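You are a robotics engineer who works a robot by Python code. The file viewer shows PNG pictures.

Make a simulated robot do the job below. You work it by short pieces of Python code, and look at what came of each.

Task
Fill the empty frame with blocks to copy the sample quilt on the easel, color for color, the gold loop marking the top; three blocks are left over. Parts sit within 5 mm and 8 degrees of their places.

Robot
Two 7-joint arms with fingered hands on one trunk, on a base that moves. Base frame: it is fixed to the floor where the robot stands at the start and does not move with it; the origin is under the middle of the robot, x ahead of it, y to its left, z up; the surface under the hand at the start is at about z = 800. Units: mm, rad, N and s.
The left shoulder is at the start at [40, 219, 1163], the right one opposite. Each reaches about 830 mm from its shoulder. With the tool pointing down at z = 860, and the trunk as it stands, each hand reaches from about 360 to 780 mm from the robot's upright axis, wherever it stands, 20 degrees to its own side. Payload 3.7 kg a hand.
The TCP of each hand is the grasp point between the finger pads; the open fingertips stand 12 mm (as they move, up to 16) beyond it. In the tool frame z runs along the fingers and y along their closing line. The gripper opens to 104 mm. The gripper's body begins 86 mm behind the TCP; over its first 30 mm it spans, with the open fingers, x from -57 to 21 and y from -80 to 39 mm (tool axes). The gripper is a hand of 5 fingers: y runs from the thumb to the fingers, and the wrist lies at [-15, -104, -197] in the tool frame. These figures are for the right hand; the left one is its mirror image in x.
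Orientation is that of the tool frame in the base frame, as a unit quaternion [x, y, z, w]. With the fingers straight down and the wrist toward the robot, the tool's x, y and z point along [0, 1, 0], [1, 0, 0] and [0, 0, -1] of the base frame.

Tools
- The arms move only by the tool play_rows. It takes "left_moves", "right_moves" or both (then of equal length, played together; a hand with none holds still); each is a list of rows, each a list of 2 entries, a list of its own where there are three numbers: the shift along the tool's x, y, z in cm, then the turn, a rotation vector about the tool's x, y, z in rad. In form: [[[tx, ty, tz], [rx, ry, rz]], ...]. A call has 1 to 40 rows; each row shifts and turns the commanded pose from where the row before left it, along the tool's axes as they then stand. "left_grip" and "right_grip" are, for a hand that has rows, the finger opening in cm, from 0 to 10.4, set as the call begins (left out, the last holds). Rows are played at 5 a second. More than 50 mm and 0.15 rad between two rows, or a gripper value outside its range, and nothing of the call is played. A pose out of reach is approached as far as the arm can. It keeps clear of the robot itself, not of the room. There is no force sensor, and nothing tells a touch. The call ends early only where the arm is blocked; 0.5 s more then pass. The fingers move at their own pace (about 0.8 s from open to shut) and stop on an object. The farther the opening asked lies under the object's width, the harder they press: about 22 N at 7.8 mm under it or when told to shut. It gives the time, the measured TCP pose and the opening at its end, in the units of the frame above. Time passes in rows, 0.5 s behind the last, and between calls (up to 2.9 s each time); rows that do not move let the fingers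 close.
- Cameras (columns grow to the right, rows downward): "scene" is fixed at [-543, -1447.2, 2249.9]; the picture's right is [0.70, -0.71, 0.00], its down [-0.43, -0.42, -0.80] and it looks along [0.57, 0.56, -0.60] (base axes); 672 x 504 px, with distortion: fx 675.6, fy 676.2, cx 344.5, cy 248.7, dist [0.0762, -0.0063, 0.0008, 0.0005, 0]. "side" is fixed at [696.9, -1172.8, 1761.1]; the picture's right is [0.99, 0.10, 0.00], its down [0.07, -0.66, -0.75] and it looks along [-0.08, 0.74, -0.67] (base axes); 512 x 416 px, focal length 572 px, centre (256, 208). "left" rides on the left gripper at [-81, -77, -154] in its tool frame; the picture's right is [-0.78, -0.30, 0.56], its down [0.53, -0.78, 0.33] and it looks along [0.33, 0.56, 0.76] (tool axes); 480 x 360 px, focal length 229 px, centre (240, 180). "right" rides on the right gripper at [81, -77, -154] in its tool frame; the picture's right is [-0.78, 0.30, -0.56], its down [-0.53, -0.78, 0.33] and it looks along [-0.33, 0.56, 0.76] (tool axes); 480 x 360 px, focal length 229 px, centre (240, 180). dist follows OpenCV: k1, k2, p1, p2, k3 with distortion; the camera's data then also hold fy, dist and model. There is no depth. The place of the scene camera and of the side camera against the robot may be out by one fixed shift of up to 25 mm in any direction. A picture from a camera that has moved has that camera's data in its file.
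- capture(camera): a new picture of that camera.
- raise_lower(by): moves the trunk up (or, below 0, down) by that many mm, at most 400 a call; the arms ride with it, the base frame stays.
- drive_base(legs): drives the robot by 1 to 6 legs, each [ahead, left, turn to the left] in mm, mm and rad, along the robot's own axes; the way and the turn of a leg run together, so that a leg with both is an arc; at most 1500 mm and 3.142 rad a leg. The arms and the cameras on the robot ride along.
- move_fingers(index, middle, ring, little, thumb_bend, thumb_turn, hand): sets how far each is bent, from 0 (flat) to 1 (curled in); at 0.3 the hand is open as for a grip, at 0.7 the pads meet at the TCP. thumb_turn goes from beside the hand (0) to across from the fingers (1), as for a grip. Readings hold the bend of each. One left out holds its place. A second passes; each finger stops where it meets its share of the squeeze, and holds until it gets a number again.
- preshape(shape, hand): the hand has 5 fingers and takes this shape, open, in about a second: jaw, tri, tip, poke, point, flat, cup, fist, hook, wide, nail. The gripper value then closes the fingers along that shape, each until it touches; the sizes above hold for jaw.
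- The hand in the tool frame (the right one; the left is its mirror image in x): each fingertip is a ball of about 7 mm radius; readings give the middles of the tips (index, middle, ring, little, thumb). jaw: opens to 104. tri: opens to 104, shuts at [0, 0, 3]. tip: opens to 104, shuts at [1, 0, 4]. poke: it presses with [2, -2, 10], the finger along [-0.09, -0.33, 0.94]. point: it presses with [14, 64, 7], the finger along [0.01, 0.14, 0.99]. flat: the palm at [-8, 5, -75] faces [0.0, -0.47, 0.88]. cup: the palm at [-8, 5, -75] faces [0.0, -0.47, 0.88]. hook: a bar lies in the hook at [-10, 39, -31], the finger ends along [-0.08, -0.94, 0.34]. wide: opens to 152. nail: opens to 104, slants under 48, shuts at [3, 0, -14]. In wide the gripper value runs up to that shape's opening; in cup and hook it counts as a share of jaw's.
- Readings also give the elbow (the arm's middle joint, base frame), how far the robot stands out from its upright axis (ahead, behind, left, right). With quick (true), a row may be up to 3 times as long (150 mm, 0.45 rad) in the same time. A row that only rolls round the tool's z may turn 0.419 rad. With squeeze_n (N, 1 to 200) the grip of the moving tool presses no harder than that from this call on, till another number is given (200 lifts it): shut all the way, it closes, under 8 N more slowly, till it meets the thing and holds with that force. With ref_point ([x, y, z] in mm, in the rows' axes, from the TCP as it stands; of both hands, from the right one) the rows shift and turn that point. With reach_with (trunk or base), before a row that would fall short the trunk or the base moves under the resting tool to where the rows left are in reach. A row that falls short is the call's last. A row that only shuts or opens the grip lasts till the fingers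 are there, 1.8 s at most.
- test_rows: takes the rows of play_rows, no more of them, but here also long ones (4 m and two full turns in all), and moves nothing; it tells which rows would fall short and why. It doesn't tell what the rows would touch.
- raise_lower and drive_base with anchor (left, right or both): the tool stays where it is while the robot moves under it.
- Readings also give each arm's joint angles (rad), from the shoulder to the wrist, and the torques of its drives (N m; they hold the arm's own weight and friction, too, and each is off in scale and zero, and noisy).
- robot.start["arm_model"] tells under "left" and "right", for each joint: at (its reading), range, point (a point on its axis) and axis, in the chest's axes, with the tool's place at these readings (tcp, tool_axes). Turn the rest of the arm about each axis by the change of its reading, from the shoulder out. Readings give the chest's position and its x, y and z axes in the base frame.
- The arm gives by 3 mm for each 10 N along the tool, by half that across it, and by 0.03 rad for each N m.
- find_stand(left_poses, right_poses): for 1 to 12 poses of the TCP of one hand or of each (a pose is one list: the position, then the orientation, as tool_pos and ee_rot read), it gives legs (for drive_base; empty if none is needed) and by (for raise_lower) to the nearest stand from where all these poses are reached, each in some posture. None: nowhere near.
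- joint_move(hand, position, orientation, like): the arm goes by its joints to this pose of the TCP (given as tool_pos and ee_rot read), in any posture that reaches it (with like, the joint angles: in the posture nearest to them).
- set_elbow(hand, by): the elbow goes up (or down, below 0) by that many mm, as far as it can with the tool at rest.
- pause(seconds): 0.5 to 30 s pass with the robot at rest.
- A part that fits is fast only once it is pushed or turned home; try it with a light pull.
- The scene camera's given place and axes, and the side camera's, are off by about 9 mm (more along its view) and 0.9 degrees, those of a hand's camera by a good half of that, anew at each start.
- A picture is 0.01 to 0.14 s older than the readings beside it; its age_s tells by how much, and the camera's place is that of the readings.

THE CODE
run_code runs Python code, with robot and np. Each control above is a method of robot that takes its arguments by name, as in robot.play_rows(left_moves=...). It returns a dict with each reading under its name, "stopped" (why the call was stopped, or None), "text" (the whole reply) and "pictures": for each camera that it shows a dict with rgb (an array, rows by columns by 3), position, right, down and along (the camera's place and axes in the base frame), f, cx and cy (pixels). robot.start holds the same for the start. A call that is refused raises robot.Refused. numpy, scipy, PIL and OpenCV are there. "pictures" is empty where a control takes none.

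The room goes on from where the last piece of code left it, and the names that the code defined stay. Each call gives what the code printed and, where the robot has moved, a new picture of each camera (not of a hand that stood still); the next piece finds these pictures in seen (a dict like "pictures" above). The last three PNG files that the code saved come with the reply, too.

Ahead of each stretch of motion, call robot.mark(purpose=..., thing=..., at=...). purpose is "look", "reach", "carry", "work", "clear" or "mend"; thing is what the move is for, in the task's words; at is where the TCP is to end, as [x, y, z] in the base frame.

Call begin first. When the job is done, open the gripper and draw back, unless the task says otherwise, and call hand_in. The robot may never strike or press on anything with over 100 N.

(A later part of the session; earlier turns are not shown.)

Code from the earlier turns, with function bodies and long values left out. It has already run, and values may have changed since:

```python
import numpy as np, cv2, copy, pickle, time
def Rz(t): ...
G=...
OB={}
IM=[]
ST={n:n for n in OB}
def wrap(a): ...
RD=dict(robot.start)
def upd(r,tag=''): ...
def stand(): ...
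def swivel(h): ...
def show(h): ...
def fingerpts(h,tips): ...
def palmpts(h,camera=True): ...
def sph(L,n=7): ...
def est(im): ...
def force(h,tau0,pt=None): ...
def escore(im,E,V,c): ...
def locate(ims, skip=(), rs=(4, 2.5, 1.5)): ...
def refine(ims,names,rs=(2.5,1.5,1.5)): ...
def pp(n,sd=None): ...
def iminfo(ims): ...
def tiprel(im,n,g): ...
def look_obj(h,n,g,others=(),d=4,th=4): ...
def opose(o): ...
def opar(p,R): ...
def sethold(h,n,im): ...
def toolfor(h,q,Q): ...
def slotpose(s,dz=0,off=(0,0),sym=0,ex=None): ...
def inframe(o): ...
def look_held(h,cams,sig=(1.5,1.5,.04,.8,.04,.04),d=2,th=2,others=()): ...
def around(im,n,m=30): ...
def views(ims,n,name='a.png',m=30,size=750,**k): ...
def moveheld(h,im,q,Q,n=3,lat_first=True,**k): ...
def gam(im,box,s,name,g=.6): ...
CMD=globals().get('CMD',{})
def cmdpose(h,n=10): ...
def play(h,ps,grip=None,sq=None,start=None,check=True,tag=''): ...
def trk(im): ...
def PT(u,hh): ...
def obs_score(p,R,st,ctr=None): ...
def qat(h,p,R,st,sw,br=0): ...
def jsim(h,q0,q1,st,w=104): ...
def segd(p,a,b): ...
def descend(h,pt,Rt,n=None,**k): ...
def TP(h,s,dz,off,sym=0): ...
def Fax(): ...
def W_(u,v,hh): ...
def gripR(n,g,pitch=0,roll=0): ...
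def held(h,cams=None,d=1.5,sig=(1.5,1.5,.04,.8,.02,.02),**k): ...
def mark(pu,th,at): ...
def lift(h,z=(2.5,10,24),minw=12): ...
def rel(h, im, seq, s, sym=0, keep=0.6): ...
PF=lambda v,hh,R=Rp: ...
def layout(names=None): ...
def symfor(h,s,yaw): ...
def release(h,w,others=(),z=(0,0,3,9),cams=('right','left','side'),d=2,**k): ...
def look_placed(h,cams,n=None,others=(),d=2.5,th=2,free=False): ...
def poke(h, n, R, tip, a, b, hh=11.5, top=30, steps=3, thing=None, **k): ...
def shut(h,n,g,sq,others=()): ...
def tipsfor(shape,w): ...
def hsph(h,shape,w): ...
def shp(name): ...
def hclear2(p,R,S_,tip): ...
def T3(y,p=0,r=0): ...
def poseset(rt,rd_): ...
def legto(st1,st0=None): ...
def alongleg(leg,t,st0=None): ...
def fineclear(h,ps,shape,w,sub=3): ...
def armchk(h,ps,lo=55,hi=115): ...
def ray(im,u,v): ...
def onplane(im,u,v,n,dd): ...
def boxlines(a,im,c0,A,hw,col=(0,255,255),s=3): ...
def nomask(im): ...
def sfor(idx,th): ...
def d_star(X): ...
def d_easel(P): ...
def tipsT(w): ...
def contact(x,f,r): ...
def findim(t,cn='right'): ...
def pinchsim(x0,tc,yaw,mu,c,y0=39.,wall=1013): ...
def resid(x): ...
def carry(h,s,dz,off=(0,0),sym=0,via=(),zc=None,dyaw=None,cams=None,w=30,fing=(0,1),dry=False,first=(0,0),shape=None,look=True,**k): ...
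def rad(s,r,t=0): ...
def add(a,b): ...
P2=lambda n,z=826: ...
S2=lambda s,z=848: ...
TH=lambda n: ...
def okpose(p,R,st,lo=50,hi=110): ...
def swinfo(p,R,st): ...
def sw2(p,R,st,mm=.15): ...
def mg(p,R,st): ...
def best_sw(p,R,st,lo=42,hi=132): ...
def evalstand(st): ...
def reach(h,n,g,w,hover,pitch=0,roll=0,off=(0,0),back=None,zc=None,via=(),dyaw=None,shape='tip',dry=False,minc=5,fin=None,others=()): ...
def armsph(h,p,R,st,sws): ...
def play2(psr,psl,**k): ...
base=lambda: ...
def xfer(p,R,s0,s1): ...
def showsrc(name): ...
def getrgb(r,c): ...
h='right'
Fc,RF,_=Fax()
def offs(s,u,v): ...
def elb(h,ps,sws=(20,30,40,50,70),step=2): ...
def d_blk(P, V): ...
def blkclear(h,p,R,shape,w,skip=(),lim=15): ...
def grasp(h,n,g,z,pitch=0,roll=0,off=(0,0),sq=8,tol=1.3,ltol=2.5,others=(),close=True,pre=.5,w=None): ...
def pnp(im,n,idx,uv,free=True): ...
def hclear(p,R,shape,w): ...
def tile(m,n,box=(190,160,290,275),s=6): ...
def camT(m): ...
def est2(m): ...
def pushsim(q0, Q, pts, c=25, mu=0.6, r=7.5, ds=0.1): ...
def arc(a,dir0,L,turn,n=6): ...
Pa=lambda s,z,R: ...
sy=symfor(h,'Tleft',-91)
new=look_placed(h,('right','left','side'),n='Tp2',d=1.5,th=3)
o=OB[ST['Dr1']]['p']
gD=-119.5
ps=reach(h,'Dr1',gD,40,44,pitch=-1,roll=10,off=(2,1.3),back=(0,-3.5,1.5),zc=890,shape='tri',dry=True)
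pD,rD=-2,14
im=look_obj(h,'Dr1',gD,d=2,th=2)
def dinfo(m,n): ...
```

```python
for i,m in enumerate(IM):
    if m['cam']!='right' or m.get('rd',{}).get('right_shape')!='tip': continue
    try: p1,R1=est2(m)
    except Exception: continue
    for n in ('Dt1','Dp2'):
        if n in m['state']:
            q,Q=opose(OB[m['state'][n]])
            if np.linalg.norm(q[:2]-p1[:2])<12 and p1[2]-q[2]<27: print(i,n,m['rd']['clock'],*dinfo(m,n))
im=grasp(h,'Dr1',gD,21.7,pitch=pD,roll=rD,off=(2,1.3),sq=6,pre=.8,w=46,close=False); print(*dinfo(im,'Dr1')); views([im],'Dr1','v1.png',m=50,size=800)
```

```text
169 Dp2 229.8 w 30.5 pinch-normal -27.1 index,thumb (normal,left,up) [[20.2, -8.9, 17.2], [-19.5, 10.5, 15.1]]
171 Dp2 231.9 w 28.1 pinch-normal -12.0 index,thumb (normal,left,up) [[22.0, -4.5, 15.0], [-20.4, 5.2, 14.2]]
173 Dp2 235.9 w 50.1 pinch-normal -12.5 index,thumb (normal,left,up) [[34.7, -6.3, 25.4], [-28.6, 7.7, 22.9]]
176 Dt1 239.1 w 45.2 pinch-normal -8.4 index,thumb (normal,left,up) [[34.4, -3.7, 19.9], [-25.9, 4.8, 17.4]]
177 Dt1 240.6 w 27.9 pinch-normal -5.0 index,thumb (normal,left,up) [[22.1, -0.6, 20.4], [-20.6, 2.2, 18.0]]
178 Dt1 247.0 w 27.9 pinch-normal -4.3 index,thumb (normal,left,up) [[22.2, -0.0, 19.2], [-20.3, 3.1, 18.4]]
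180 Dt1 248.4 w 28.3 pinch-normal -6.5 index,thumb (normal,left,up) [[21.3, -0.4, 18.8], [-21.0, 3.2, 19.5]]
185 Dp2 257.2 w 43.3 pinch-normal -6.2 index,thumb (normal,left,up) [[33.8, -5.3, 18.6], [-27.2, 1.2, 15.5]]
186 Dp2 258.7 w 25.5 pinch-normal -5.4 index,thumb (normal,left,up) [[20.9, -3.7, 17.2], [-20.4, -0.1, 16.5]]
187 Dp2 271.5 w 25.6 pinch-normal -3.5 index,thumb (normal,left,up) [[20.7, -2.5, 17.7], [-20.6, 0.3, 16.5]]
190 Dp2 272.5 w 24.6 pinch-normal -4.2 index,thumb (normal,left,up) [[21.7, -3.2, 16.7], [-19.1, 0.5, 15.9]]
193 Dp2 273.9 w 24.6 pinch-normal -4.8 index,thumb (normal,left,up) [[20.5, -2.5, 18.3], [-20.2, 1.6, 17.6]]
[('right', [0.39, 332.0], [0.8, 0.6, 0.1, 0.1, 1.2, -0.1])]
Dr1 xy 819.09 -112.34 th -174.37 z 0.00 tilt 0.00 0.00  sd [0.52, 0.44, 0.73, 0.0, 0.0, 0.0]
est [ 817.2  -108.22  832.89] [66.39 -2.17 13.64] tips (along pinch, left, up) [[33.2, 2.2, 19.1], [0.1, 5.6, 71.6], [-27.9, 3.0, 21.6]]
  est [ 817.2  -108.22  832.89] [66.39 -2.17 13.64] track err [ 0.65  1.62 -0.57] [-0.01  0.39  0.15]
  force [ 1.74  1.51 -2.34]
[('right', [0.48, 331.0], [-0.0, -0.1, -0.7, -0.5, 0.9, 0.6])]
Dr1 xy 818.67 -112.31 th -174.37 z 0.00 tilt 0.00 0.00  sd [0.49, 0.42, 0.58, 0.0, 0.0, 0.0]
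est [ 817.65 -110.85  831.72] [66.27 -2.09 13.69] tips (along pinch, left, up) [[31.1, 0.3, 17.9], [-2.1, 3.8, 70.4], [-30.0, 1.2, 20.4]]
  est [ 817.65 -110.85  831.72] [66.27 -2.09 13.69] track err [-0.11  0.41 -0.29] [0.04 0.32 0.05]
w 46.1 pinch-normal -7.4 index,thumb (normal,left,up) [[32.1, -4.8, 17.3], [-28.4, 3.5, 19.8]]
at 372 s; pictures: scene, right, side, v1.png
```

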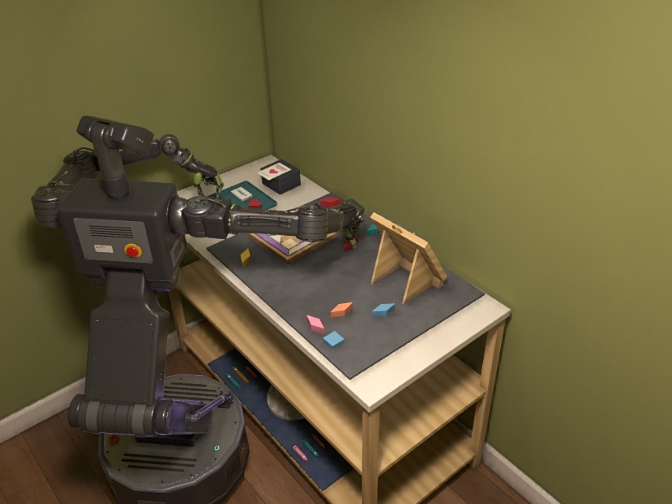

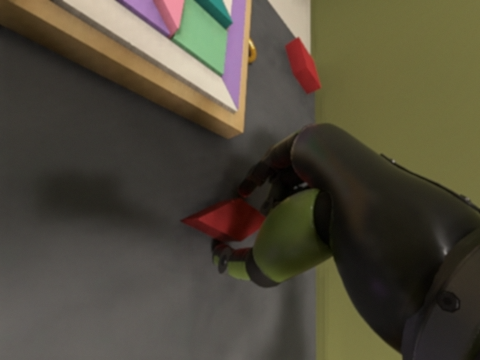

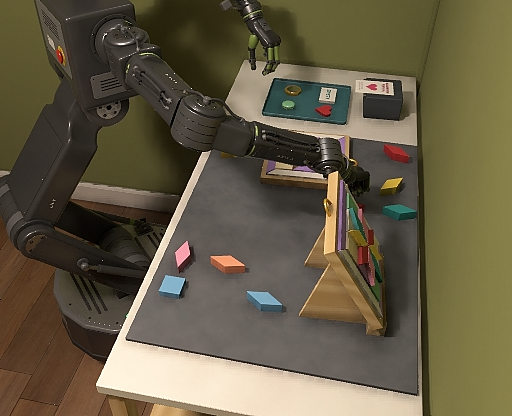

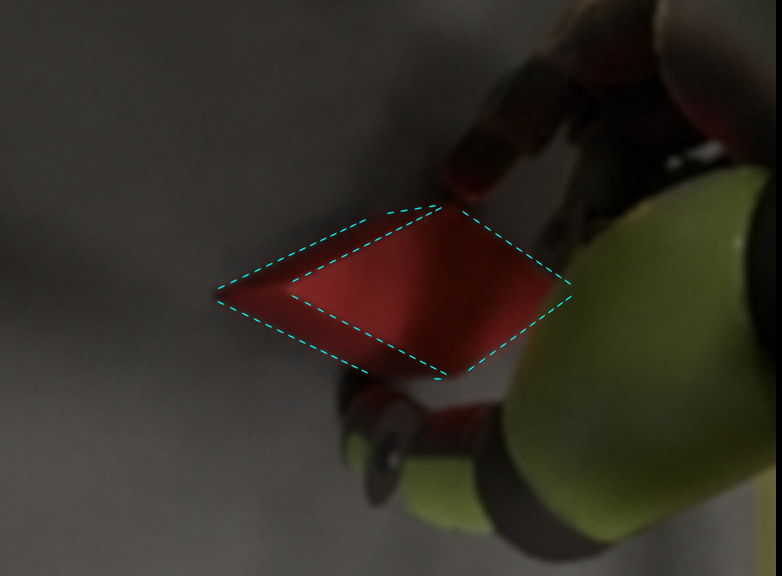

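```python
im=shut(h,'Dr1',gD,6); print(*dinfo(im,'Dr1'))
assert 23<RD['right_width']<30
lift(h,z=(2.5,9),minw=22); new=held(h,('right',),d=1.5,sig=(1.5,1.5,.05,1,.06,.06)); print(*dinfo(new[0],'Dr1'))
sy=symfor(h,'D2',126); layout(['Dp2','Dt1','Tp1','Sc1','Tw2','Sg2','Tp2','Sc2','Tw1'])
for s in ['D%d'%i for i in range(8)]: print(s,((slotpose(s,dz=0,off=(0,0),sym=0)[0]-Fc)@RF).round(2))
ps=carry(h,'D2',28,off=rad('D2',0,-2),sym=sy,zc=886,first=(-8,12),dry=True); elb(h,ps,sws=(40,70,100,120,140),step=3)
```

```text
right t 372.9 tcp [ 817.4 -110.5  832.2] yaw 65.9 z-axis [0.203, -0.126, -0.971] w 30.3 q [ 1.64  1.61 -2.07  1.36  2.13 -0.6  -1.15] elbow [491.1, -272.0, 1148.6] sw 110 chest [124.1, 117.0, 1158.2]
[[0.9, 21.6, 3.8], [-9.2, -3.6, -49.1], [-24.6, -6.9, -56.4], [-35.5, -7.6, -64.5], [-0.2, -22.1, 2.8]]
[('right', [0.43, 317.0], [0.0, -0.1, -0.7, -0.4, 0.9, 0.6])]
Dr1 xy 819.73 -110.39 th -175.74 z 0.00 tilt 0.00 0.00  sd [0.54, 0.48, 0.76, 0.0, 0.0, 0.0]
est [ 817.41 -110.55  831.54] [66.31 -2.1  13.68] tips (along pinch, left, up) [[20.3, 2.4, 17.5], [-3.0, 4.7, 72.2], [-23.3, 0.8, 20.3]]
  in hand [ 3.25  1.89 21.98]
w 30.3 pinch-normal -5.9 index,thumb (normal,left,up) [[21.6, -1.3, 16.9], [-21.9, 2.4, 19.6]]
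Traceback (most recent call last):
  File "code225", line 2, in <module>
    assert 23<RD['right_width']<30
           ^^^^^^^^^^^^^^^^^^^^^^^
AssertionError
at 373 s; pictures: scene, right, side
```

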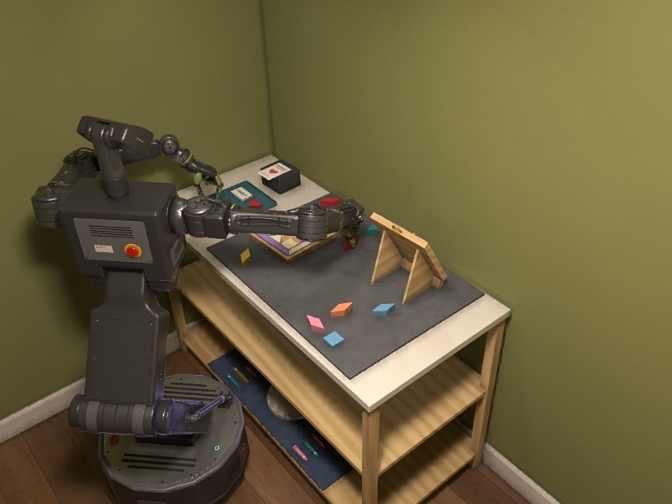

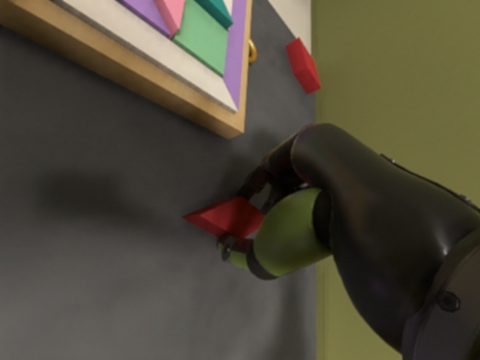

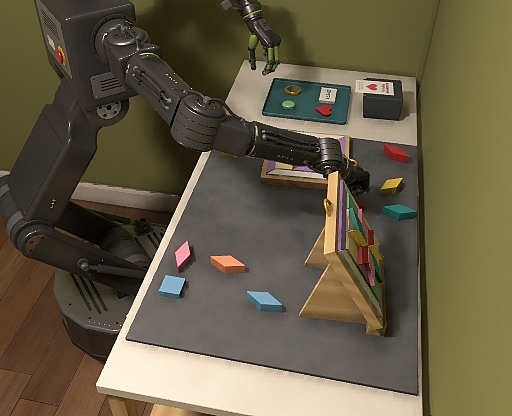

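```python
lift(h,z=(.5,2.5,9),minw=22); new=held(h,('right',),d=1.5,sig=(1.5,1.5,.05,1,.06,.06)); print(*dinfo(new[0],'Dr1'))
sy=symfor(h,'D2',126); layout(['Dp2','Dt1','Tp1','Sc1','Tw2','Sg2','Tp2','Sc2','Tw1'])
for s in ['D%d'%i for i in range(8)]: print(s,((slotpose(s,dz=0,off=(0,0),sym=0)[0]-Fc)@RF).round(2))
ps=carry(h,'D2',28,off=rad('D2',0,-2),sym=sy,zc=886,first=(-8,12),dry=True); elb(h,ps,sws=(40,70,100,120,140),step=3)
```

```text
width 31.0 [[0.9, 20.9, 3.6], [-9.4, -2.5, -58.1]] [-0.2, -22.1, 2.8]
[('right', [0.38, 334.0], [-0.0, -0.4, -0.3, -0.1, 1.7, -0.4])]
Dr1 xy 821.26 -110.24 th -176.25 z 818.20 tilt -0.33 0.68  sd [0.95, 0.51, 0.62, 0.79, 1.15, 1.2]
  vs predicted [ 0.19  1.07 -0.6  -0.04 -0.4   0.75]
  est [ 818.67 -111.59  840.49] [66.39 -2.02 13.71] track err [ 0.91 -0.34 -0.51] [0.1  0.27 0.18]
  in hand [ 3.5   3.05 22.  ]
  bottom [[75.2, -193.3, -5.8], [118.4, -206.5, -6.2], [158.3, -185.3, -6.8], [115.1, -172.1, -6.4]]
w 31.0 pinch-normal -5.4 index,thumb (normal,left,up) [[20.8, -0.4, 18.0], [-22.0, 2.7, 20.1]]
Dp2 [[32.2, -80.1], [32.5, -35.0], [0.8, -2.8], [0.5, -48.0]]
Dt1 [[0.7, -0.9], [33.2, -32.4], [78.4, -31.7], [45.9, -0.2]]
Tp1 [[30.9, -79.5], [-0.8, -47.2], [-33.1, -78.9]]
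Sc1 [[-79.6, -79.0], [-33.9, -78.9], [-34.0, -33.2], [-79.7, -33.3]]
Tw2 [[-79.7, -31.0], [-47.7, 1.1], [-79.7, 33.0]]
Sg2 [[-79.5, 34.1], [-33.9, 34.0], [-33.8, 79.7], [-79.4, 79.8]]
Tp2 [[-31.9, 79.9], [0.2, 48.0], [32.1, 80.1]]
Sc2 [[34.6, 34.4], [80.2, 34.3], [80.4, 79.9], [34.7, 80.1]]
Tw1 [[79.6, 33.1], [47.8, 1.0], [79.9, -30.9]]
D0 [ 40.41 -16.74   0.  ]
D1 [ 16.74 -40.41   0.  ]
D2 [-16.74 -40.41   0.  ]
D3 [-40.41 -16.74   0.  ]
D4 [-40.41  16.74   0.  ]
D5 [-16.74  40.41   0.  ]
D6 [16.74 40.41  0.  ]
D7 [40.41 16.74  0.  ]
rows 13 clear (array([ 28.1, 148.1]), array([0., 0.])) 140 to [690.45  40.22 874.74] [128.26  -1.42  14.2 ]
[(496, 29), (488, 37), (480, 49), (473, 59), (469, 66), (467, 72), (466, 76), (465, 75), (463, 74), (459, 72), (452, 70), (445, 63), (446, 62)]
every row is in reach
right fingertips at the last pose, as now bent (base frame): [[678.0, 58.0, 870.0], [687.0, 36.0, 932.0], [700.0, 43.0, 942.0], [707.0, 48.0, 951.0], [705.0, 24.0, 871.0]]
[ 817. -110.  847.] yaw 66 [29. 29. 29. 29. 29.] [ 465. -267. 1039.] [ 0.63  0.94  0.46  0.5  -0.19]
[789. -75. 886.] yaw 78 [60. 60. 60. 60. 60.] [ 465. -274. 1054.] [ 0.48  0.85  0.67  0.42 -0.2 ]
[753. -33. 886.] yaw 100 [72. 80. 83. 86. 86.] [ 475. -265. 1052.] [ 0.34  0.71  0.6   0.3  -0.22]
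[713.  13. 886.] yaw 122 [ 68. 110. 114. 124. 131.] [ 493. -249. 1051.] [ 0.19  0.57  0.63  0.27 -0.17]
[690.  40. 875.] yaw 128 [ 58. 130. 131. 143. 152.] [ 497. -241. 1042.] [ 0.18  0.57  0.66  0.3  -0.15]
at 374 s; pictures: scene, right, side, v1.png
```

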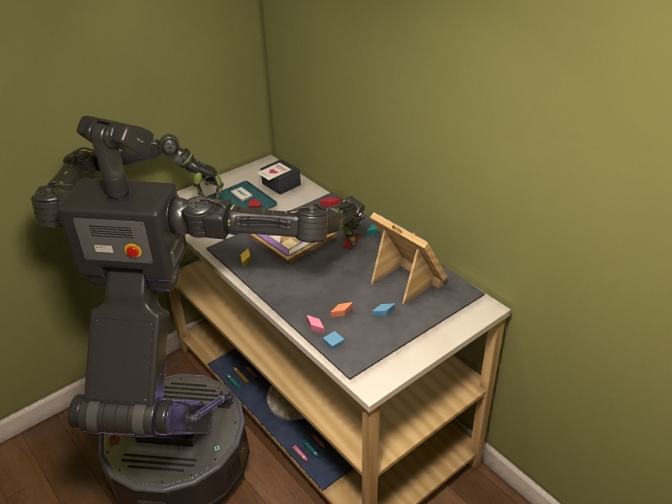

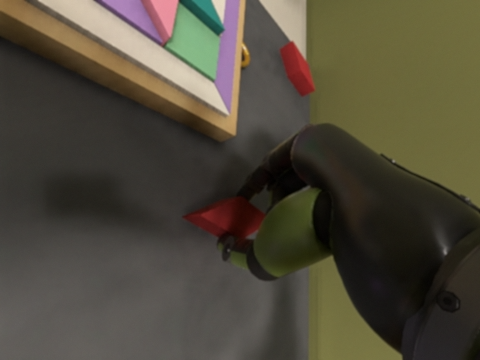

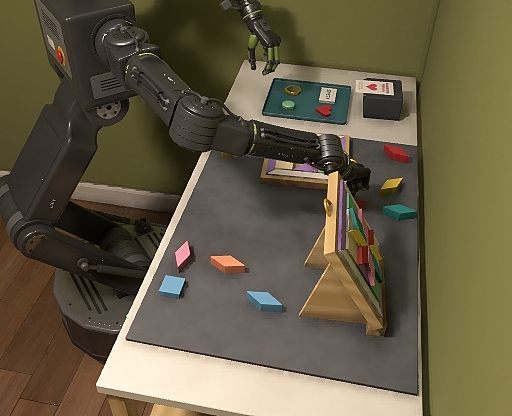

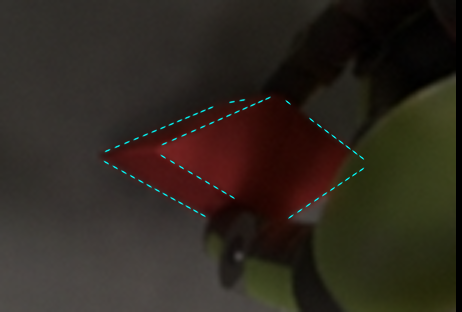

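```python
new=carry(h,'D2',28,off=offs('D2',-18.3,-37.6),sym=sy,zc=886,first=(-8,12),sig=(1.5,1.5,.05,1,.05,.05))
```

```text
rows 13 clear (array([ 28.1, 148.1]), array([0., 0.])) 140 to [690.8   42.26 874.74] [128.26  -1.42  14.2 ]
[(496, 29), (488, 37), (480, 49), (473, 59), (469, 66), (467, 73), (466, 76), (465, 75), (463, 74), (459, 72), (452, 70), (446, 64), (446, 62)]
right t 376.8 tcp [691.6  42.6 874.2] yaw 128.1 z-axis [0.204, 0.134, -0.97] w 31.0 q [ 1.62  1.5  -1.9   1.65  2.22 -1.06 -1.77] elbow [517.4, -247.7, 1154.7] sw 102 chest [124.0, 117.5, 1158.2]
[[0.9, 20.9, 3.6], [-8.7, -1.5, -58.7], [-24.6, -4.6, -65.3], [-36.8, -5.3, -70.6], [-0.2, -22.1, 2.8]]
[('right', [0.33, 633.0], [0.7, -0.1, -0.4, -1.2, 0.6, 2.0]), ('left', [0.21, 564.0], [-0.3, 0.6, -0.8, 0.2, 1.5, 0.6]), ('side', [0.21, 356.0], [0.0, 0.0, 0.0, 0.0, 0.0, 0.0])]
Dr1 xy 691.96 46.31 th -114.47 z 853.01 tilt 0.38 -0.14  sd [0.34, 0.55, 0.51, 0.36, 0.79, 0.96]
  vs predicted [-0.38  0.57 -0.53  1.45  0.43 -0.16]
  est [692.35  42.54 873.82] [128.56  -1.44  14.15] track err [ 1.55  0.28 -0.92] [-0.05  0.03  0.29]
  in hand [ 3.1   3.71 20.59]
  bottom [[-33.3, -75.2, 28.2], [-1.3, -43.4, 28.5], [-1.1, 1.8, 28.8], [-33.1, -30.0, 28.5]]
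at 377 s; pictures: scene, right, side, v1.png
```

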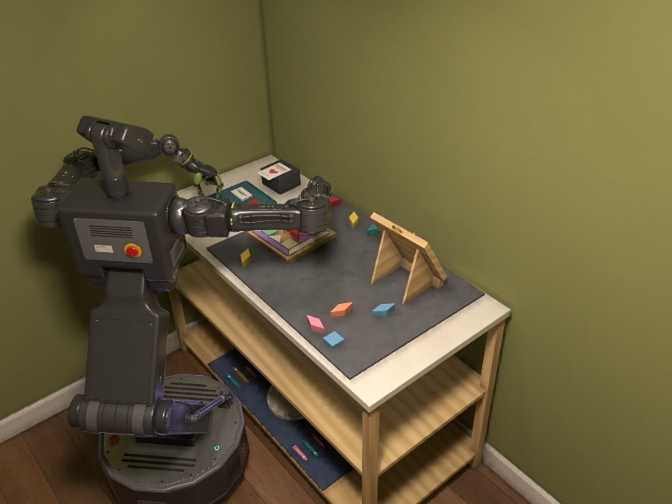

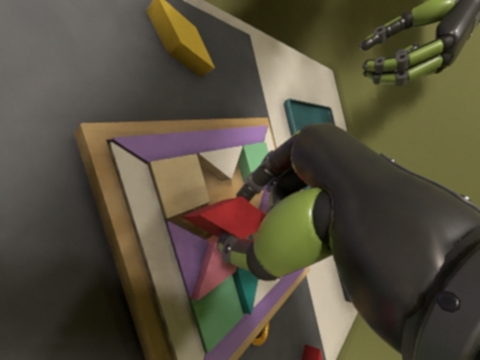

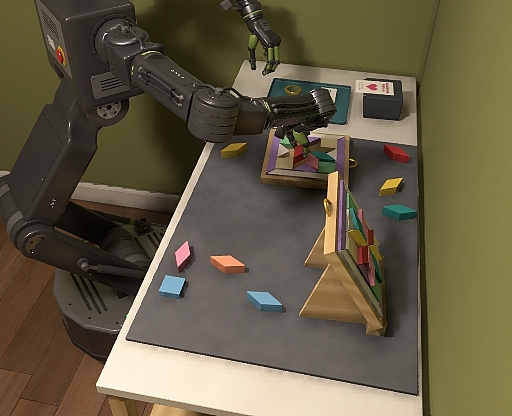

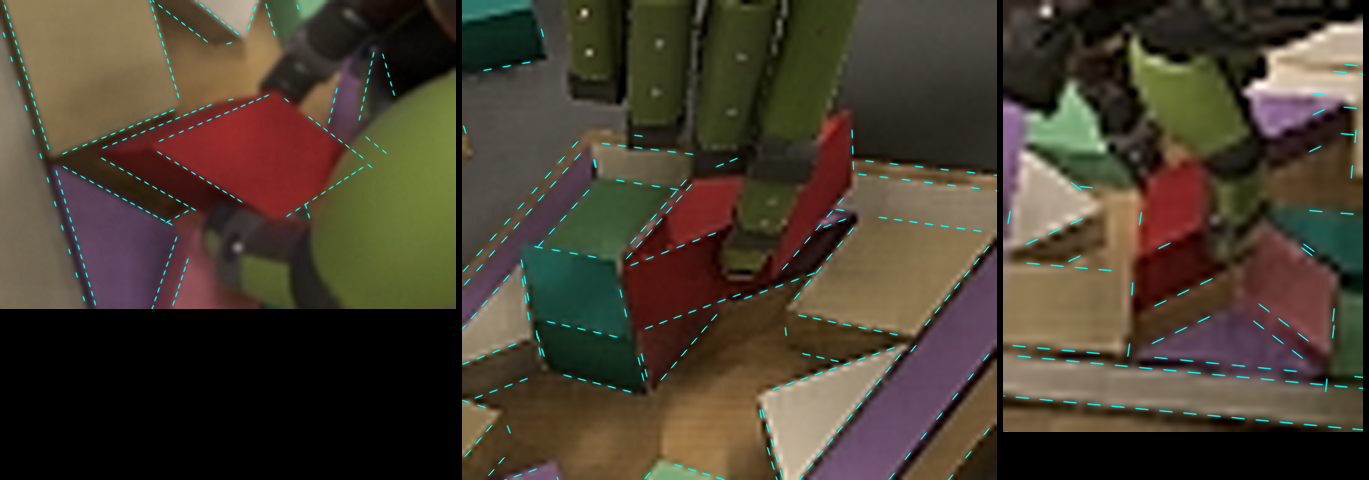

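```python
def handS(h): return sph(fingerpts(h,RD[h+'_fingertips'])+palmpts(h),8)
for dz in (6,5,4,3):
    p,R=TP(h,'D2',dz,offs('D2',-16.8,-39.2),sy); print(dz,blkclear(h,p,R,handS(h),30,skip=('Dr1',),lim=6),blkclear(h,p,R,'tip',40,skip=('Dr1',),lim=6))
ps=rel(h,new[0],[(23,offs('D2',-17.2,-37.3)),(19,offs('D2',-17,-37.4)),(17.5,offs('D2',-16.8,-37.5))],'D2',sy,keep=.8)
tau=np.array(RD[h+'_joint torques']); play(h,ps); show(h); print(force(h,tau)[0])
new=held(h,d=1.2,sig=(1.5,1.5,.04,1,.03,.03),others=('Dp2',)); layout(['Dp2'])
```

```text
6 {'Sc1': 3.3, 'Tp1': 1.1, 'Dp2': 1.2} {'Sc1': 5.6, 'Tp1': 1.2, 'Dp2': 1.8}
5 {'Sc1': 2.7, 'Tp1': 0.1, 'Dp2': 1.1} {'Sc1': 5.1, 'Tp1': 0.2, 'Dp2': 1.7}
4 {'Sc1': 2.1, 'Tp1': -0.9, 'Dp2': 1.1} {'Sc1': 4.6, 'Tp1': -0.8, 'Dp2': 1.7}
3 {'Sc1': 1.5, 'Tp1': -1.9, 'Dp2': 1.1} {'Sc1': 4.3, 'Tp1': -1.8, 'Dp2': 1.7}
right t 377.7 tcp [692.8  41.6 862.9] yaw 128.1 z-axis [0.204, 0.134, -0.97] w 31.0 q [ 1.6   1.49 -1.91  1.64  2.24 -1.03 -1.8 ] elbow [520.2, -248.7, 1152.5] sw 104 chest [124.0, 117.6, 1158.2]
[-0.07  0.85  0.16]
[('right', [0.34, 604.0], [0.4, 1.3, 0.0, -0.4, 1.9, 0.0]), ('left', [0.21, 555.0], [-0.2, 0.6, -0.8, 0.3, 1.7, 0.5]), ('side', [0.21, 350.0], [0.0, 0.0, 0.0, 0.0, 0.0, 0.0])]
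Dr1 xy 692.74 45.62 th -114.55 z 842.35 tilt 0.68 -0.05  sd [0.39, 0.6, 0.52, 0.37, 0.81, 1.0]
  vs predicted [-0.1  -1.1  -0.03  0.24  0.28  0.07]
Dp2 xy 725.36 40.53 th -69.46 z -0.00 tilt -0.00 0.00  sd [0.33, 0.53, 0.68, 0.0, 0.0, 0.0]
  est [693.23  42.94 862.91] [128.5   -1.42  14.15] track err [ 1.67  1.27 -0.65] [ 0.35 -0.09 -0.  ]
  in hand [ 3.78  2.9  20.18]
  bottom [[-32.6, -75.9, 17.4], [-0.5, -44.1, 17.8], [-0.2, 1.1, 18.3], [-32.3, -30.7, 17.9]]
Dp2 [[32.2, -80.1], [32.4, -35.0], [0.5, -2.9], [0.4, -48.1]]
at 378 s; pictures: scene, right, side, v1.png
```

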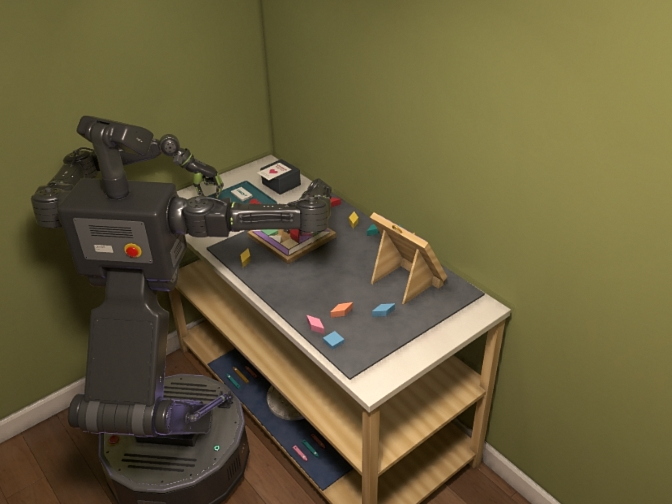

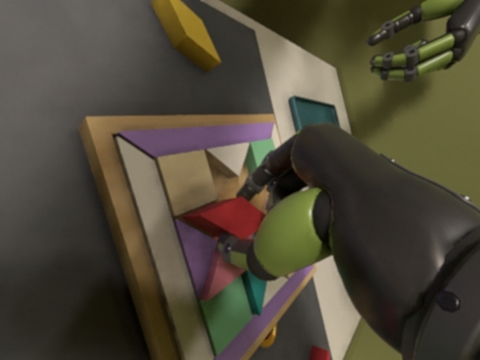

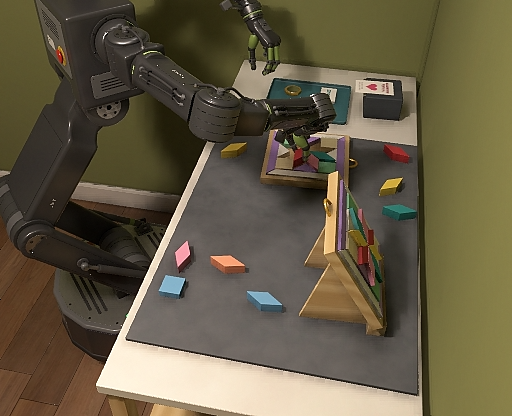

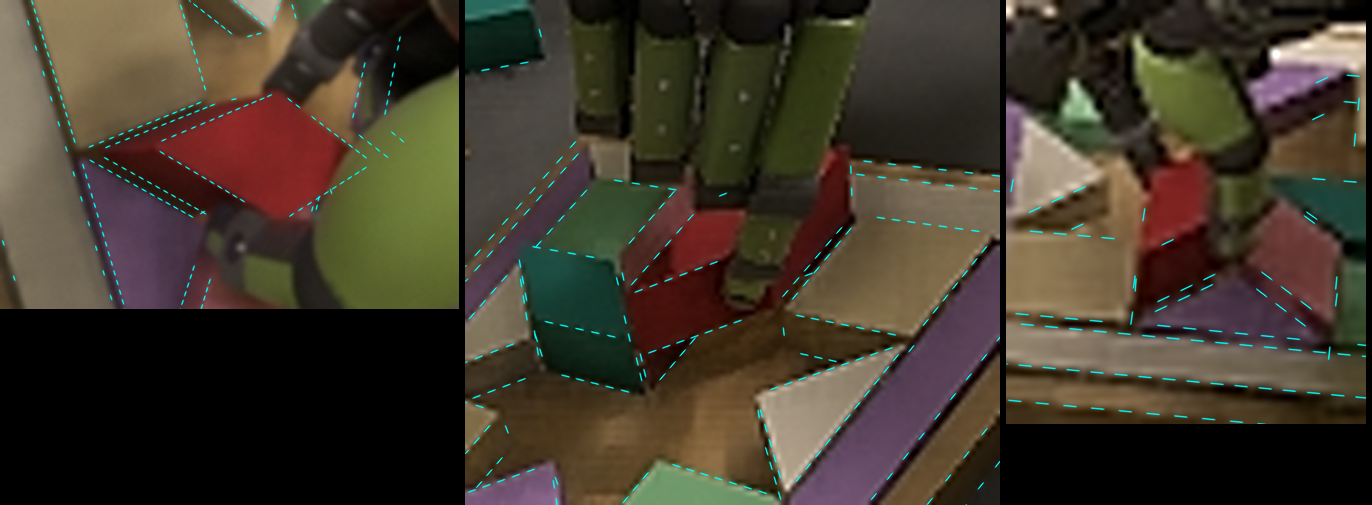

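```python
ps=rel(h,new[0],[(13,offs('D2',-16.7,-37.6)),(8,offs('D2',-16.8,-38.2)),(5.8,offs('D2',-16.9,-39.1)),(5.6,offs('D2',-16.9,-39.5))],'D2',sy,keep=.9)
tau=np.array(RD[h+'_joint torques']); play(h,ps); show(h); print(force(h,tau)[0])
new=held(h,d=1.2,sig=(1.5,1.5,.04,1,.03,.03))
```

```text
right t 378.6 tcp [692.4  41.8 850.8] yaw 128.8 z-axis [0.202, 0.126, -0.971] w 31.3 q [ 1.57  1.48 -1.92  1.62  2.24 -1.02 -1.82] elbow [519.4, -241.5, 1152.6] sw 104 chest [123.9, 117.4, 1158.2]
[ 0.53  0.48 -0.94]
[('right', [0.33, 553.0], [0.2, 0.9, -0.6, -0.8, -0.7, 0.7]), ('left', [0.21, 530.0], [-0.3, 0.6, -0.8, 0.2, 1.8, 0.6]), ('side', [0.2, 337.0], [0.0, 0.0, 0.0, 0.0, 0.0, 0.0])]
Dr1 xy 692.79 44.02 th -114.13 z 830.27 tilt 0.25 0.66  sd [0.55, 0.67, 0.56, 0.41, 0.86, 1.24]
  vs predicted [ 0.72 -1.06 -0.07  0.69  0.24  0.57]
  est [692.61  42.66 850.15] [129.09  -1.87  13.63] track err [ 1.42  2.7  -1.1 ] [ 0.36 -0.01  0.15]
  in hand [ 3.72  1.59 19.51]
  bottom [[-32.2, -77.6, 5.8], [-0.3, -45.6, 5.6], [-0.4, -0.4, 5.8], [-32.3, -32.4, 6.0]]
at 379 s; pictures: scene, right, side, v1.png
```

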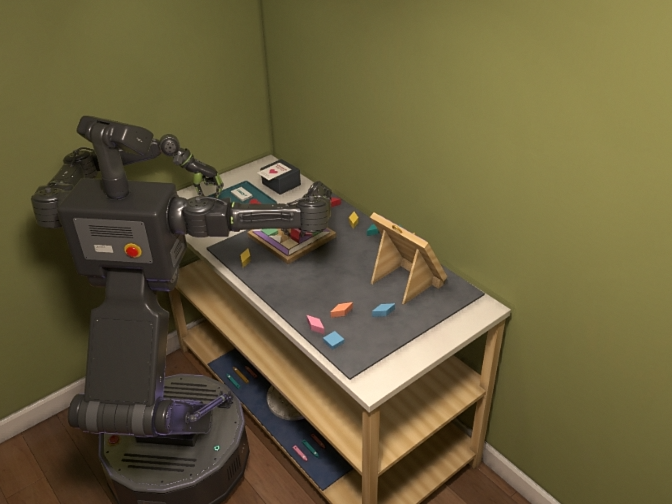

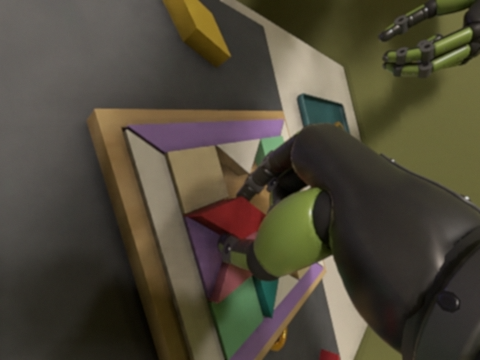

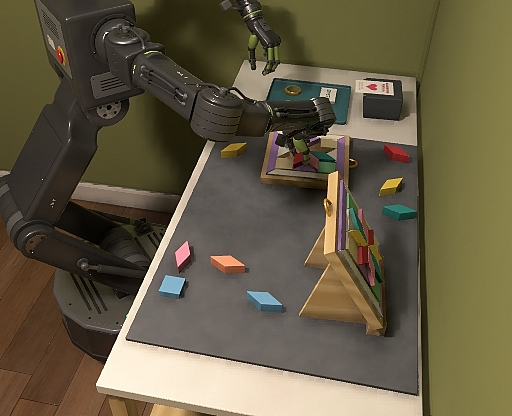

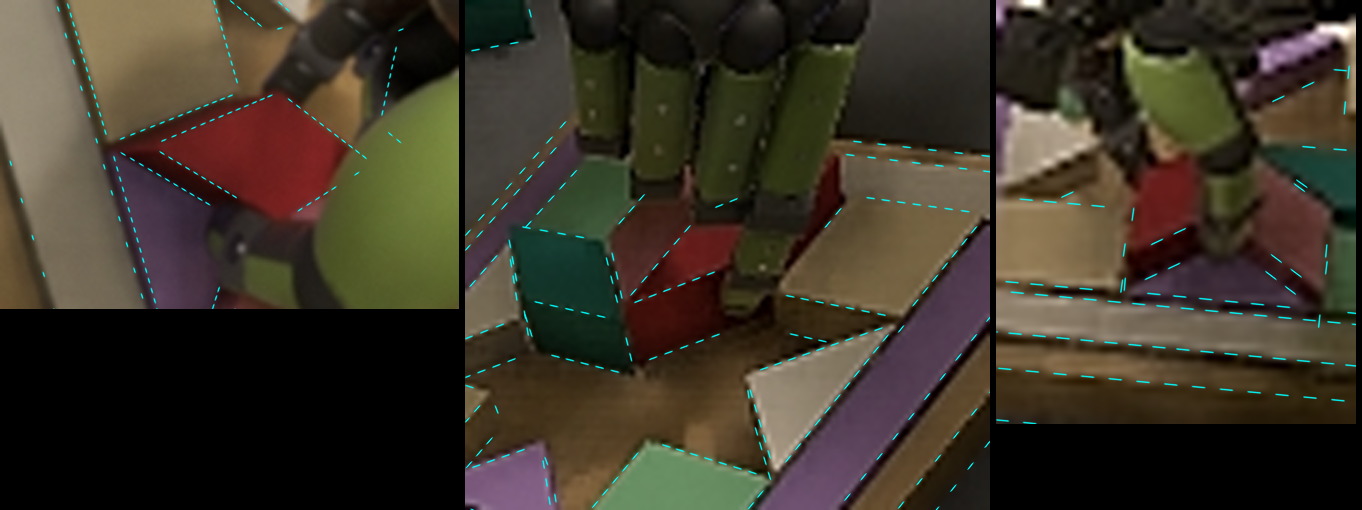

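```python
new=release(h,42,others=('Dp2',),z=(0,0,4,13))
```

```text
right t 380.5 tcp [691.2  39.6 863.6] yaw 128.8 z-axis [0.202, 0.126, -0.971] w 42.9 q [ 1.59  1.5  -1.9   1.64  2.22 -1.05 -1.79] elbow [518.9, -246.6, 1154.3] sw 104 chest [123.9, 117.5, 1158.2]
[('right', [0.33, 581.0], [0.2, 1.2, -0.9, -0.9, 0.8, 1.5]), ('left', [0.19, 551.0], [-0.3, 0.5, -0.7, 0.1, 1.7, 0.5]), ('side', [0.2, 345.0], [0.0, 0.0, 0.0, 0.0, 0.0, 0.0])]
Dr1 xy 693.00 43.32 th -115.90 z 0.00 tilt -0.00 -0.00  sd [0.22, 0.31, 0.39, 0.0, 0.0, 0.0]
Dr1 [[-33.2, -77.8], [-0.3, -46.8], [1.0, -1.6], [-31.9, -32.6]]
Dp2 [[32.3, -80.0], [32.5, -34.8], [0.6, -2.7], [0.5, -47.9]]
  est [691.38  40.76 862.74] [129.07  -1.89  13.72] track err [ 0.19  0.81 -1.51] [ 0.4  -0.09  0.13]
at 381 s; pictures: scene, right, side, v1.png
```

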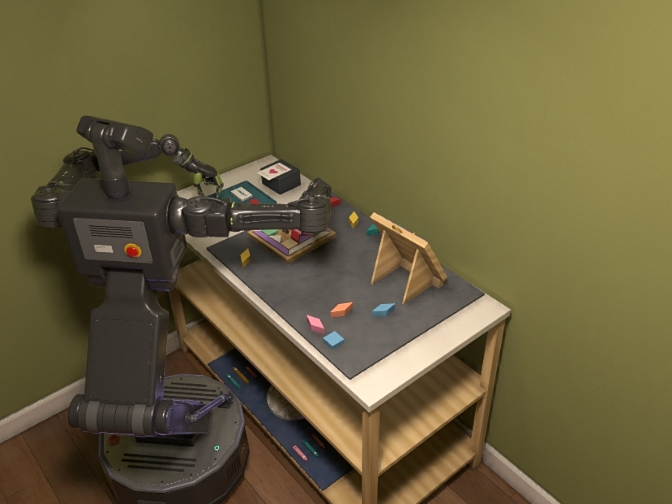

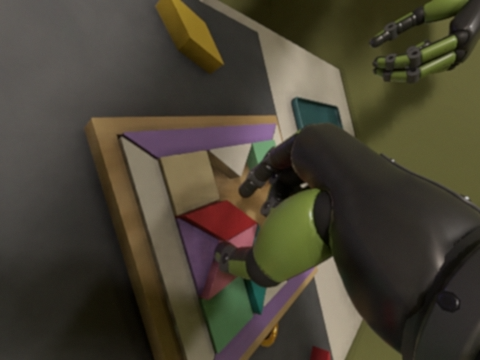

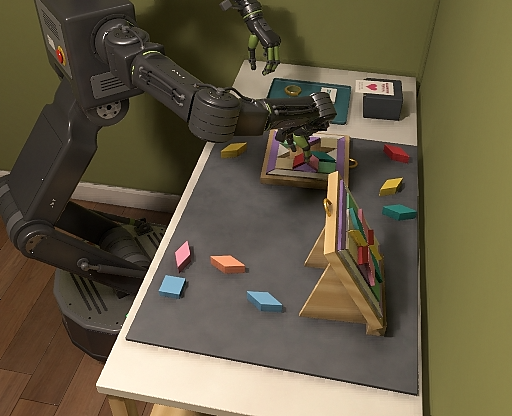

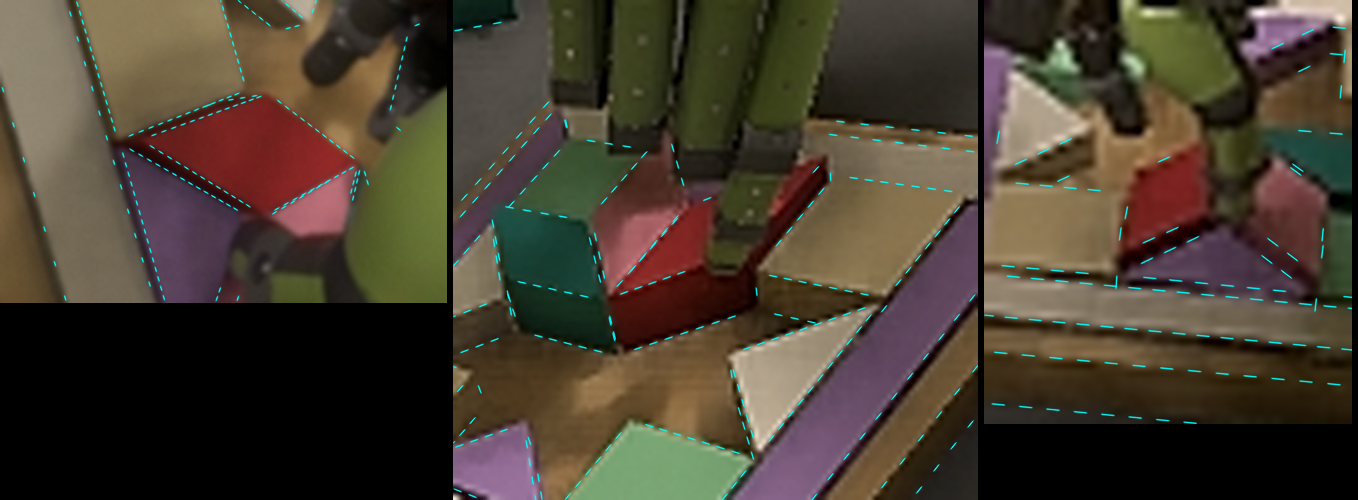

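```python
o=OB[ST['Dy1']]['p']
for rol in (-10,-5,0,5):
    R_=gripR('Dy1',gD,-2,rol); c_=np.r_[o[:2],G['zt']+21.7]; Rp=T3(81.3,-2,rol); pp_=W_(-40,-17,27)
    print(rol,np.round(best_sw(c_,R_,stand()),2),np.round(best_sw(pp_,Rp,stand()),2))
ps=reach(h,'Dy1',gD,46,42,pitch=-2,roll=0,off=(2,1.3),zc=882,dry=True); elb(h,ps,sws=(40,70,100,120,140),step=3)
print([blkclear(h,p,R,'tip',46,lim=10) for p,R in ps])
```

```text
-10 [312.49   1.11  48.   132.  ] [431.13   0.99  42.   126.  ]
-5 [295.45   1.05  48.   132.  ] [413.77   1.08  42.   132.  ]
0 [278.94   0.89  48.   132.  ] [396.6    1.13  42.   132.  ]
5 [263.19   0.74  48.   132.  ] [379.78   1.09  42.   132.  ]
rows 9 clear (array([161.7, 240.2]), array([0., 0.]))
[(448, 62), (431, 60), (396, 49), (359, 39), (326, 31), (292, 24), (265, 16), (267, 11), (269, 10), (280, 7)]
every row is in reach
right fingertips at the last pose, as now bent (base frame): [[502.0, 125.0, 846.0], [515.0, 97.0, 899.0], [531.0, 96.0, 908.0], [543.0, 97.0, 915.0], [509.0, 69.0, 851.0]]
[643.  55. 882.] yaw 123 [ 44. 141. 162. 166. 149.] [ 481. -254. 1039.] [ 0.19  0.62  0.39  0.41 -0.1 ]
[541.  86. 882.] yaw 103 [ 19. 128. 172. 165. 145.] [ 451. -270. 1026.] [0.26 0.74 0.94 0.69 0.11]
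[505.  97. 851.] yaw 98 [  5. 111. 170. 167. 148.] [ 433. -271. 1009.] [0.34 0.8  0.51 0.65 0.43]
[{}, {}, {}, {}, {}, {}, {}, {}, {}]
at 381 s; pictures: scene, side
```

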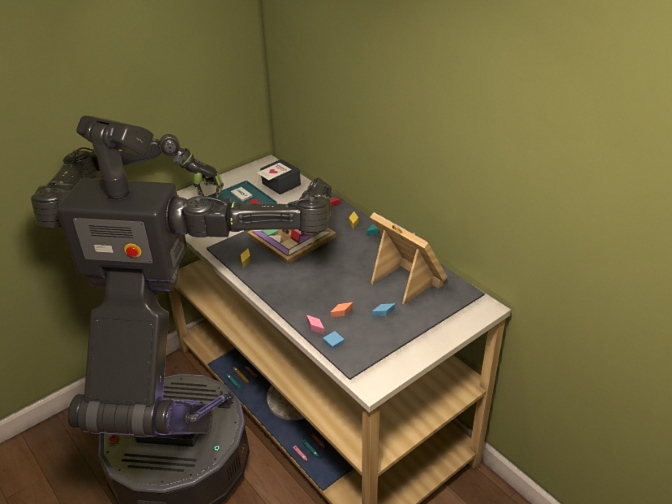

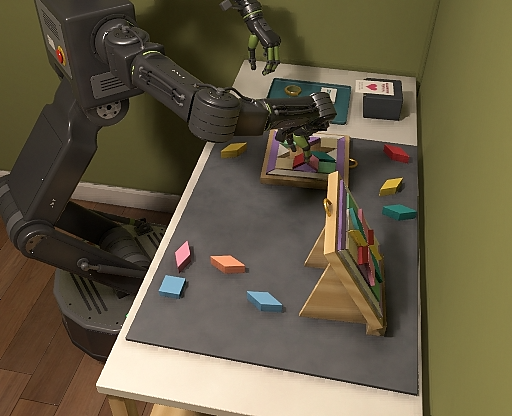

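```python
pD,rD=-2,0
im=reach(h,'Dy1',gD,46,42,pitch=pD,roll=rD,off=(2,1.3),zc=882)
assert swivel(h)>55
im=grasp(h,'Dy1',gD,21.7,pitch=pD,roll=rD,off=(2,1.3),sq=6,pre=.8,close=False); print(*dinfo(im,'Dy1')); views([im],'Dy1','v1.png',m=50,size=800)
```

```text
rows 9 clear (array([161.7, 240.2]), array([0., 0.]))
[(448, 62), (431, 60), (396, 49), (359, 39), (326, 31), (292, 24), (265, 16), (267, 11), (269, 10), (280, 7)]
right t 382.6 tcp [504.9  97.7 852.9] yaw 97.6 z-axis [0.003, -0.038, -0.999] w 46.0 q [ 1.44  1.61 -1.9   2.38  1.42 -0.66 -0.31] elbow [493.4, -271.5, 1152.1] sw 102 chest [123.9, 120.5, 1158.5]
[[0.2, 30.1, 3.9], [-9.3, -3.3, -47.0], [-25.0, -7.7, -54.5], [-37.1, -8.1, -61.5], [-0.1, -30.6, 1.5]]
[('right', [0.27, 122.0], [0.3, 1.1, -0.8, -0.1, 0.7, 0.7])]
Dy1 xy 507.45 95.19 th -143.10 z -0.00 tilt -0.00 -0.00  sd [0.74, 0.56, 0.7, 0.0, 0.0, 0.0]
est [505.21  98.79 852.08] [97.7  -2.12 -0.24] tips (along pinch, left, up) [[33.8, 2.1, 37.7], [2.4, -7.7, 89.8], [-26.8, 1.5, 42.3]]
  moved [ 1.11  0.39 -0.2 ]
  est [505.21  98.79 852.08] [97.7  -2.12 -0.24] track err [0.42 2.18 0.71] [-0.15  0.22  0.11]
[('right', [0.11, 98.0], [-0.0, 0.8, -0.4, -0.0, 0.1, 0.3])]
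Dy1 xy 506.74 94.93 th -143.22 z -0.00 tilt -0.00 -0.00  sd [0.67, 0.61, 0.56, 0.0, 0.0, 0.0]
est [505.36  94.75 830.41] [97.73 -2.05 -0.12] tips (along pinch, left, up) [[29.9, 1.8, 16.1], [-1.5, -8.0, 68.1], [-30.6, 1.1, 20.6]]
  est [505.36  94.75 830.41] [97.73 -2.05 -0.12] track err [-0.21 -0.51 -0.09] [-0.07  0.11  0.33]
  force [-0.01 -0.48  0.16]
w 46.0 pinch-normal -6.6 index,thumb (normal,left,up) [[32.6, -3.4, 16.1], [-27.6, 3.2, 20.7]]
at 384 s; pictures: scene, right, side, v1.png
```

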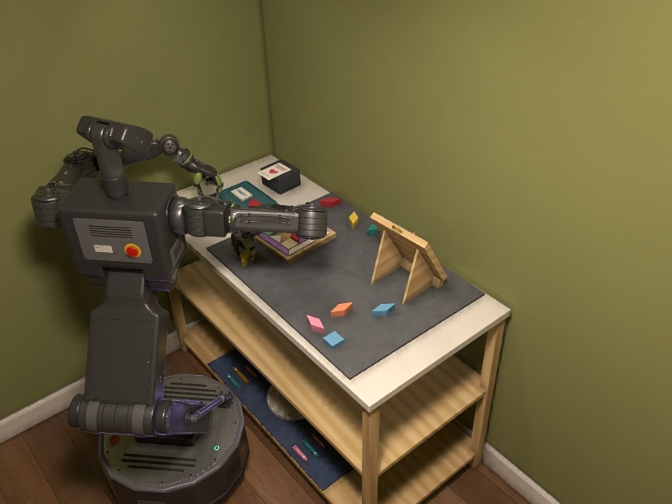

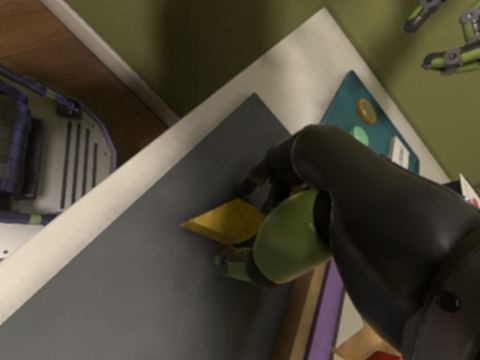

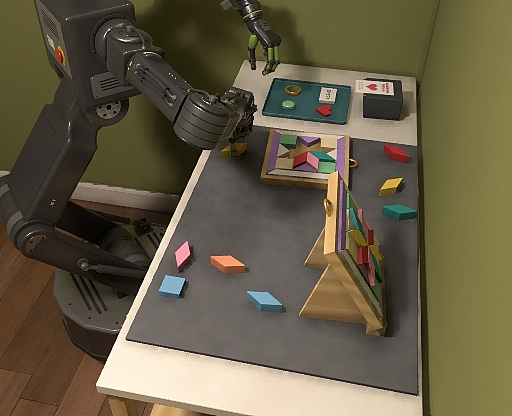

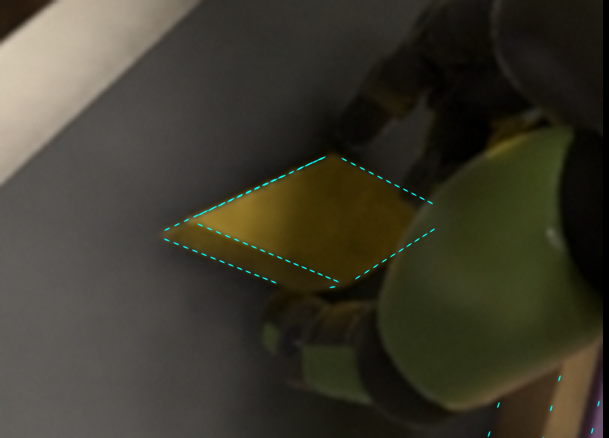

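```python
im=shut(h,'Dy1',gD,6); print(*dinfo(im,'Dy1'))
assert 23<RD['right_width']<33
lift(h,z=(2.5,10,24),minw=23)
sy=symfor(h,'D3',81)
new=carry(h,'D3',28,off=offs('D3',-38.9,-14.6),sym=sy,zc=884,sig=(1.5,1.5,.05,1,.05,.05)); print(*dinfo(new[0],'Dy1'))
```

```text
right t 385.8 tcp [505.3  93.9 830.4] yaw 97.6 z-axis [0.0, -0.034, -0.999] w 30.1 q [ 1.39  1.58 -1.93  2.34  1.37 -0.6  -0.32] elbow [498.6, -265.6, 1149.7] sw 106 chest [123.5, 120.5, 1158.5]
[[0.2, 19.6, 3.8], [-9.7, -4.8, -55.9], [-25.1, -6.8, -62.8], [-36.1, -7.3, -69.2], [0.1, -23.0, 3.6]]
[('right', [0.12, 86.0], [-0.1, 0.9, -0.3, 0.0, 0.1, 0.3])]
Dy1 xy 506.16 95.83 th -144.87 z -0.00 tilt -0.00 -0.00  sd [0.71, 0.63, 0.63, 0.0, 0.0, 0.0]
est [505.17  94.77 830.09] [97.72 -2.02 -0.08] tips (along pinch, left, up) [[18.5, 2.0, 16.2], [-3.4, -8.8, 76.7], [-24.1, 0.4, 17.9]]
  in hand [-1.16  1.64 20.68]
w 30.1 pinch-normal -4.9 index,thumb (normal,left,up) [[21.3, -1.8, 16.3], [-21.2, 1.8, 18.0]]
width 30.1 [[0.2, 19.6, 3.8], [-9.8, -3.1, -58.9]] [0.1, -23.0, 3.6]
rows 8 clear (array([198.7, 295.9]), array([7.67, 7.67])) 281 to [669.72  68.31 873.21] [83.37 -2.02 -0.08]
[(265, 12), (264, 18), (288, 24), (321, 31), (354, 39), (379, 45), (394, 47), (395, 45)]
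right t 388.9 tcp [669.2  69.7 872.3] yaw 83.1 z-axis [-0.0, -0.034, -0.999] w 30.1 q [ 1.46  1.56 -1.73  1.89  1.83 -0.77 -0.61] elbow [507.8, -258.1, 1152.7] sw 100 chest [124.0, 120.3, 1158.5]
[[0.2, 19.6, 3.8], [-9.8, -3.1, -58.9], [-24.9, -3.5, -65.1], [-37.2, -5.5, -68.6], [0.1, -23.0, 3.6]]
[('right', [0.27, 484.0], [0.6, 1.2, -0.2, -0.3, 0.3, 0.4]), ('left', [0.18, 466.0], [0.0, 0.6, -1.1, -0.3, 0.8, -0.2]), ('side', [0.21, 387.0], [0.0, 0.0, 0.0, 0.0, 0.0, 0.0])]
Dy1 xy 669.99 69.46 th -159.37 z 850.39 tilt 0.12 -0.22  sd [0.44, 0.33, 0.49, 0.29, 0.82, 0.75]
  vs predicted [-1.1  -2.13 -0.2  -1.01  0.21 -0.05]
  est [669.82  70.85 872.13] [83.42 -2.11  0.09] track err [ 0.1   2.55 -1.08] [-0.1  -0.16  0.05]
  in hand [-0.3  -0.57 21.78]
  bottom [[-78.5, -30.1, 25.7], [-33.3, -30.2, 25.9], [-1.3, 1.6, 26.1], [-46.4, 1.7, 25.9]]
w 30.1 pinch-normal -4.7 index,thumb (normal,left,up) [[21.1, -0.9, 17.0], [-21.3, 2.5, 18.9]]
at 389 s; pictures: scene, right, side, v1.png
```

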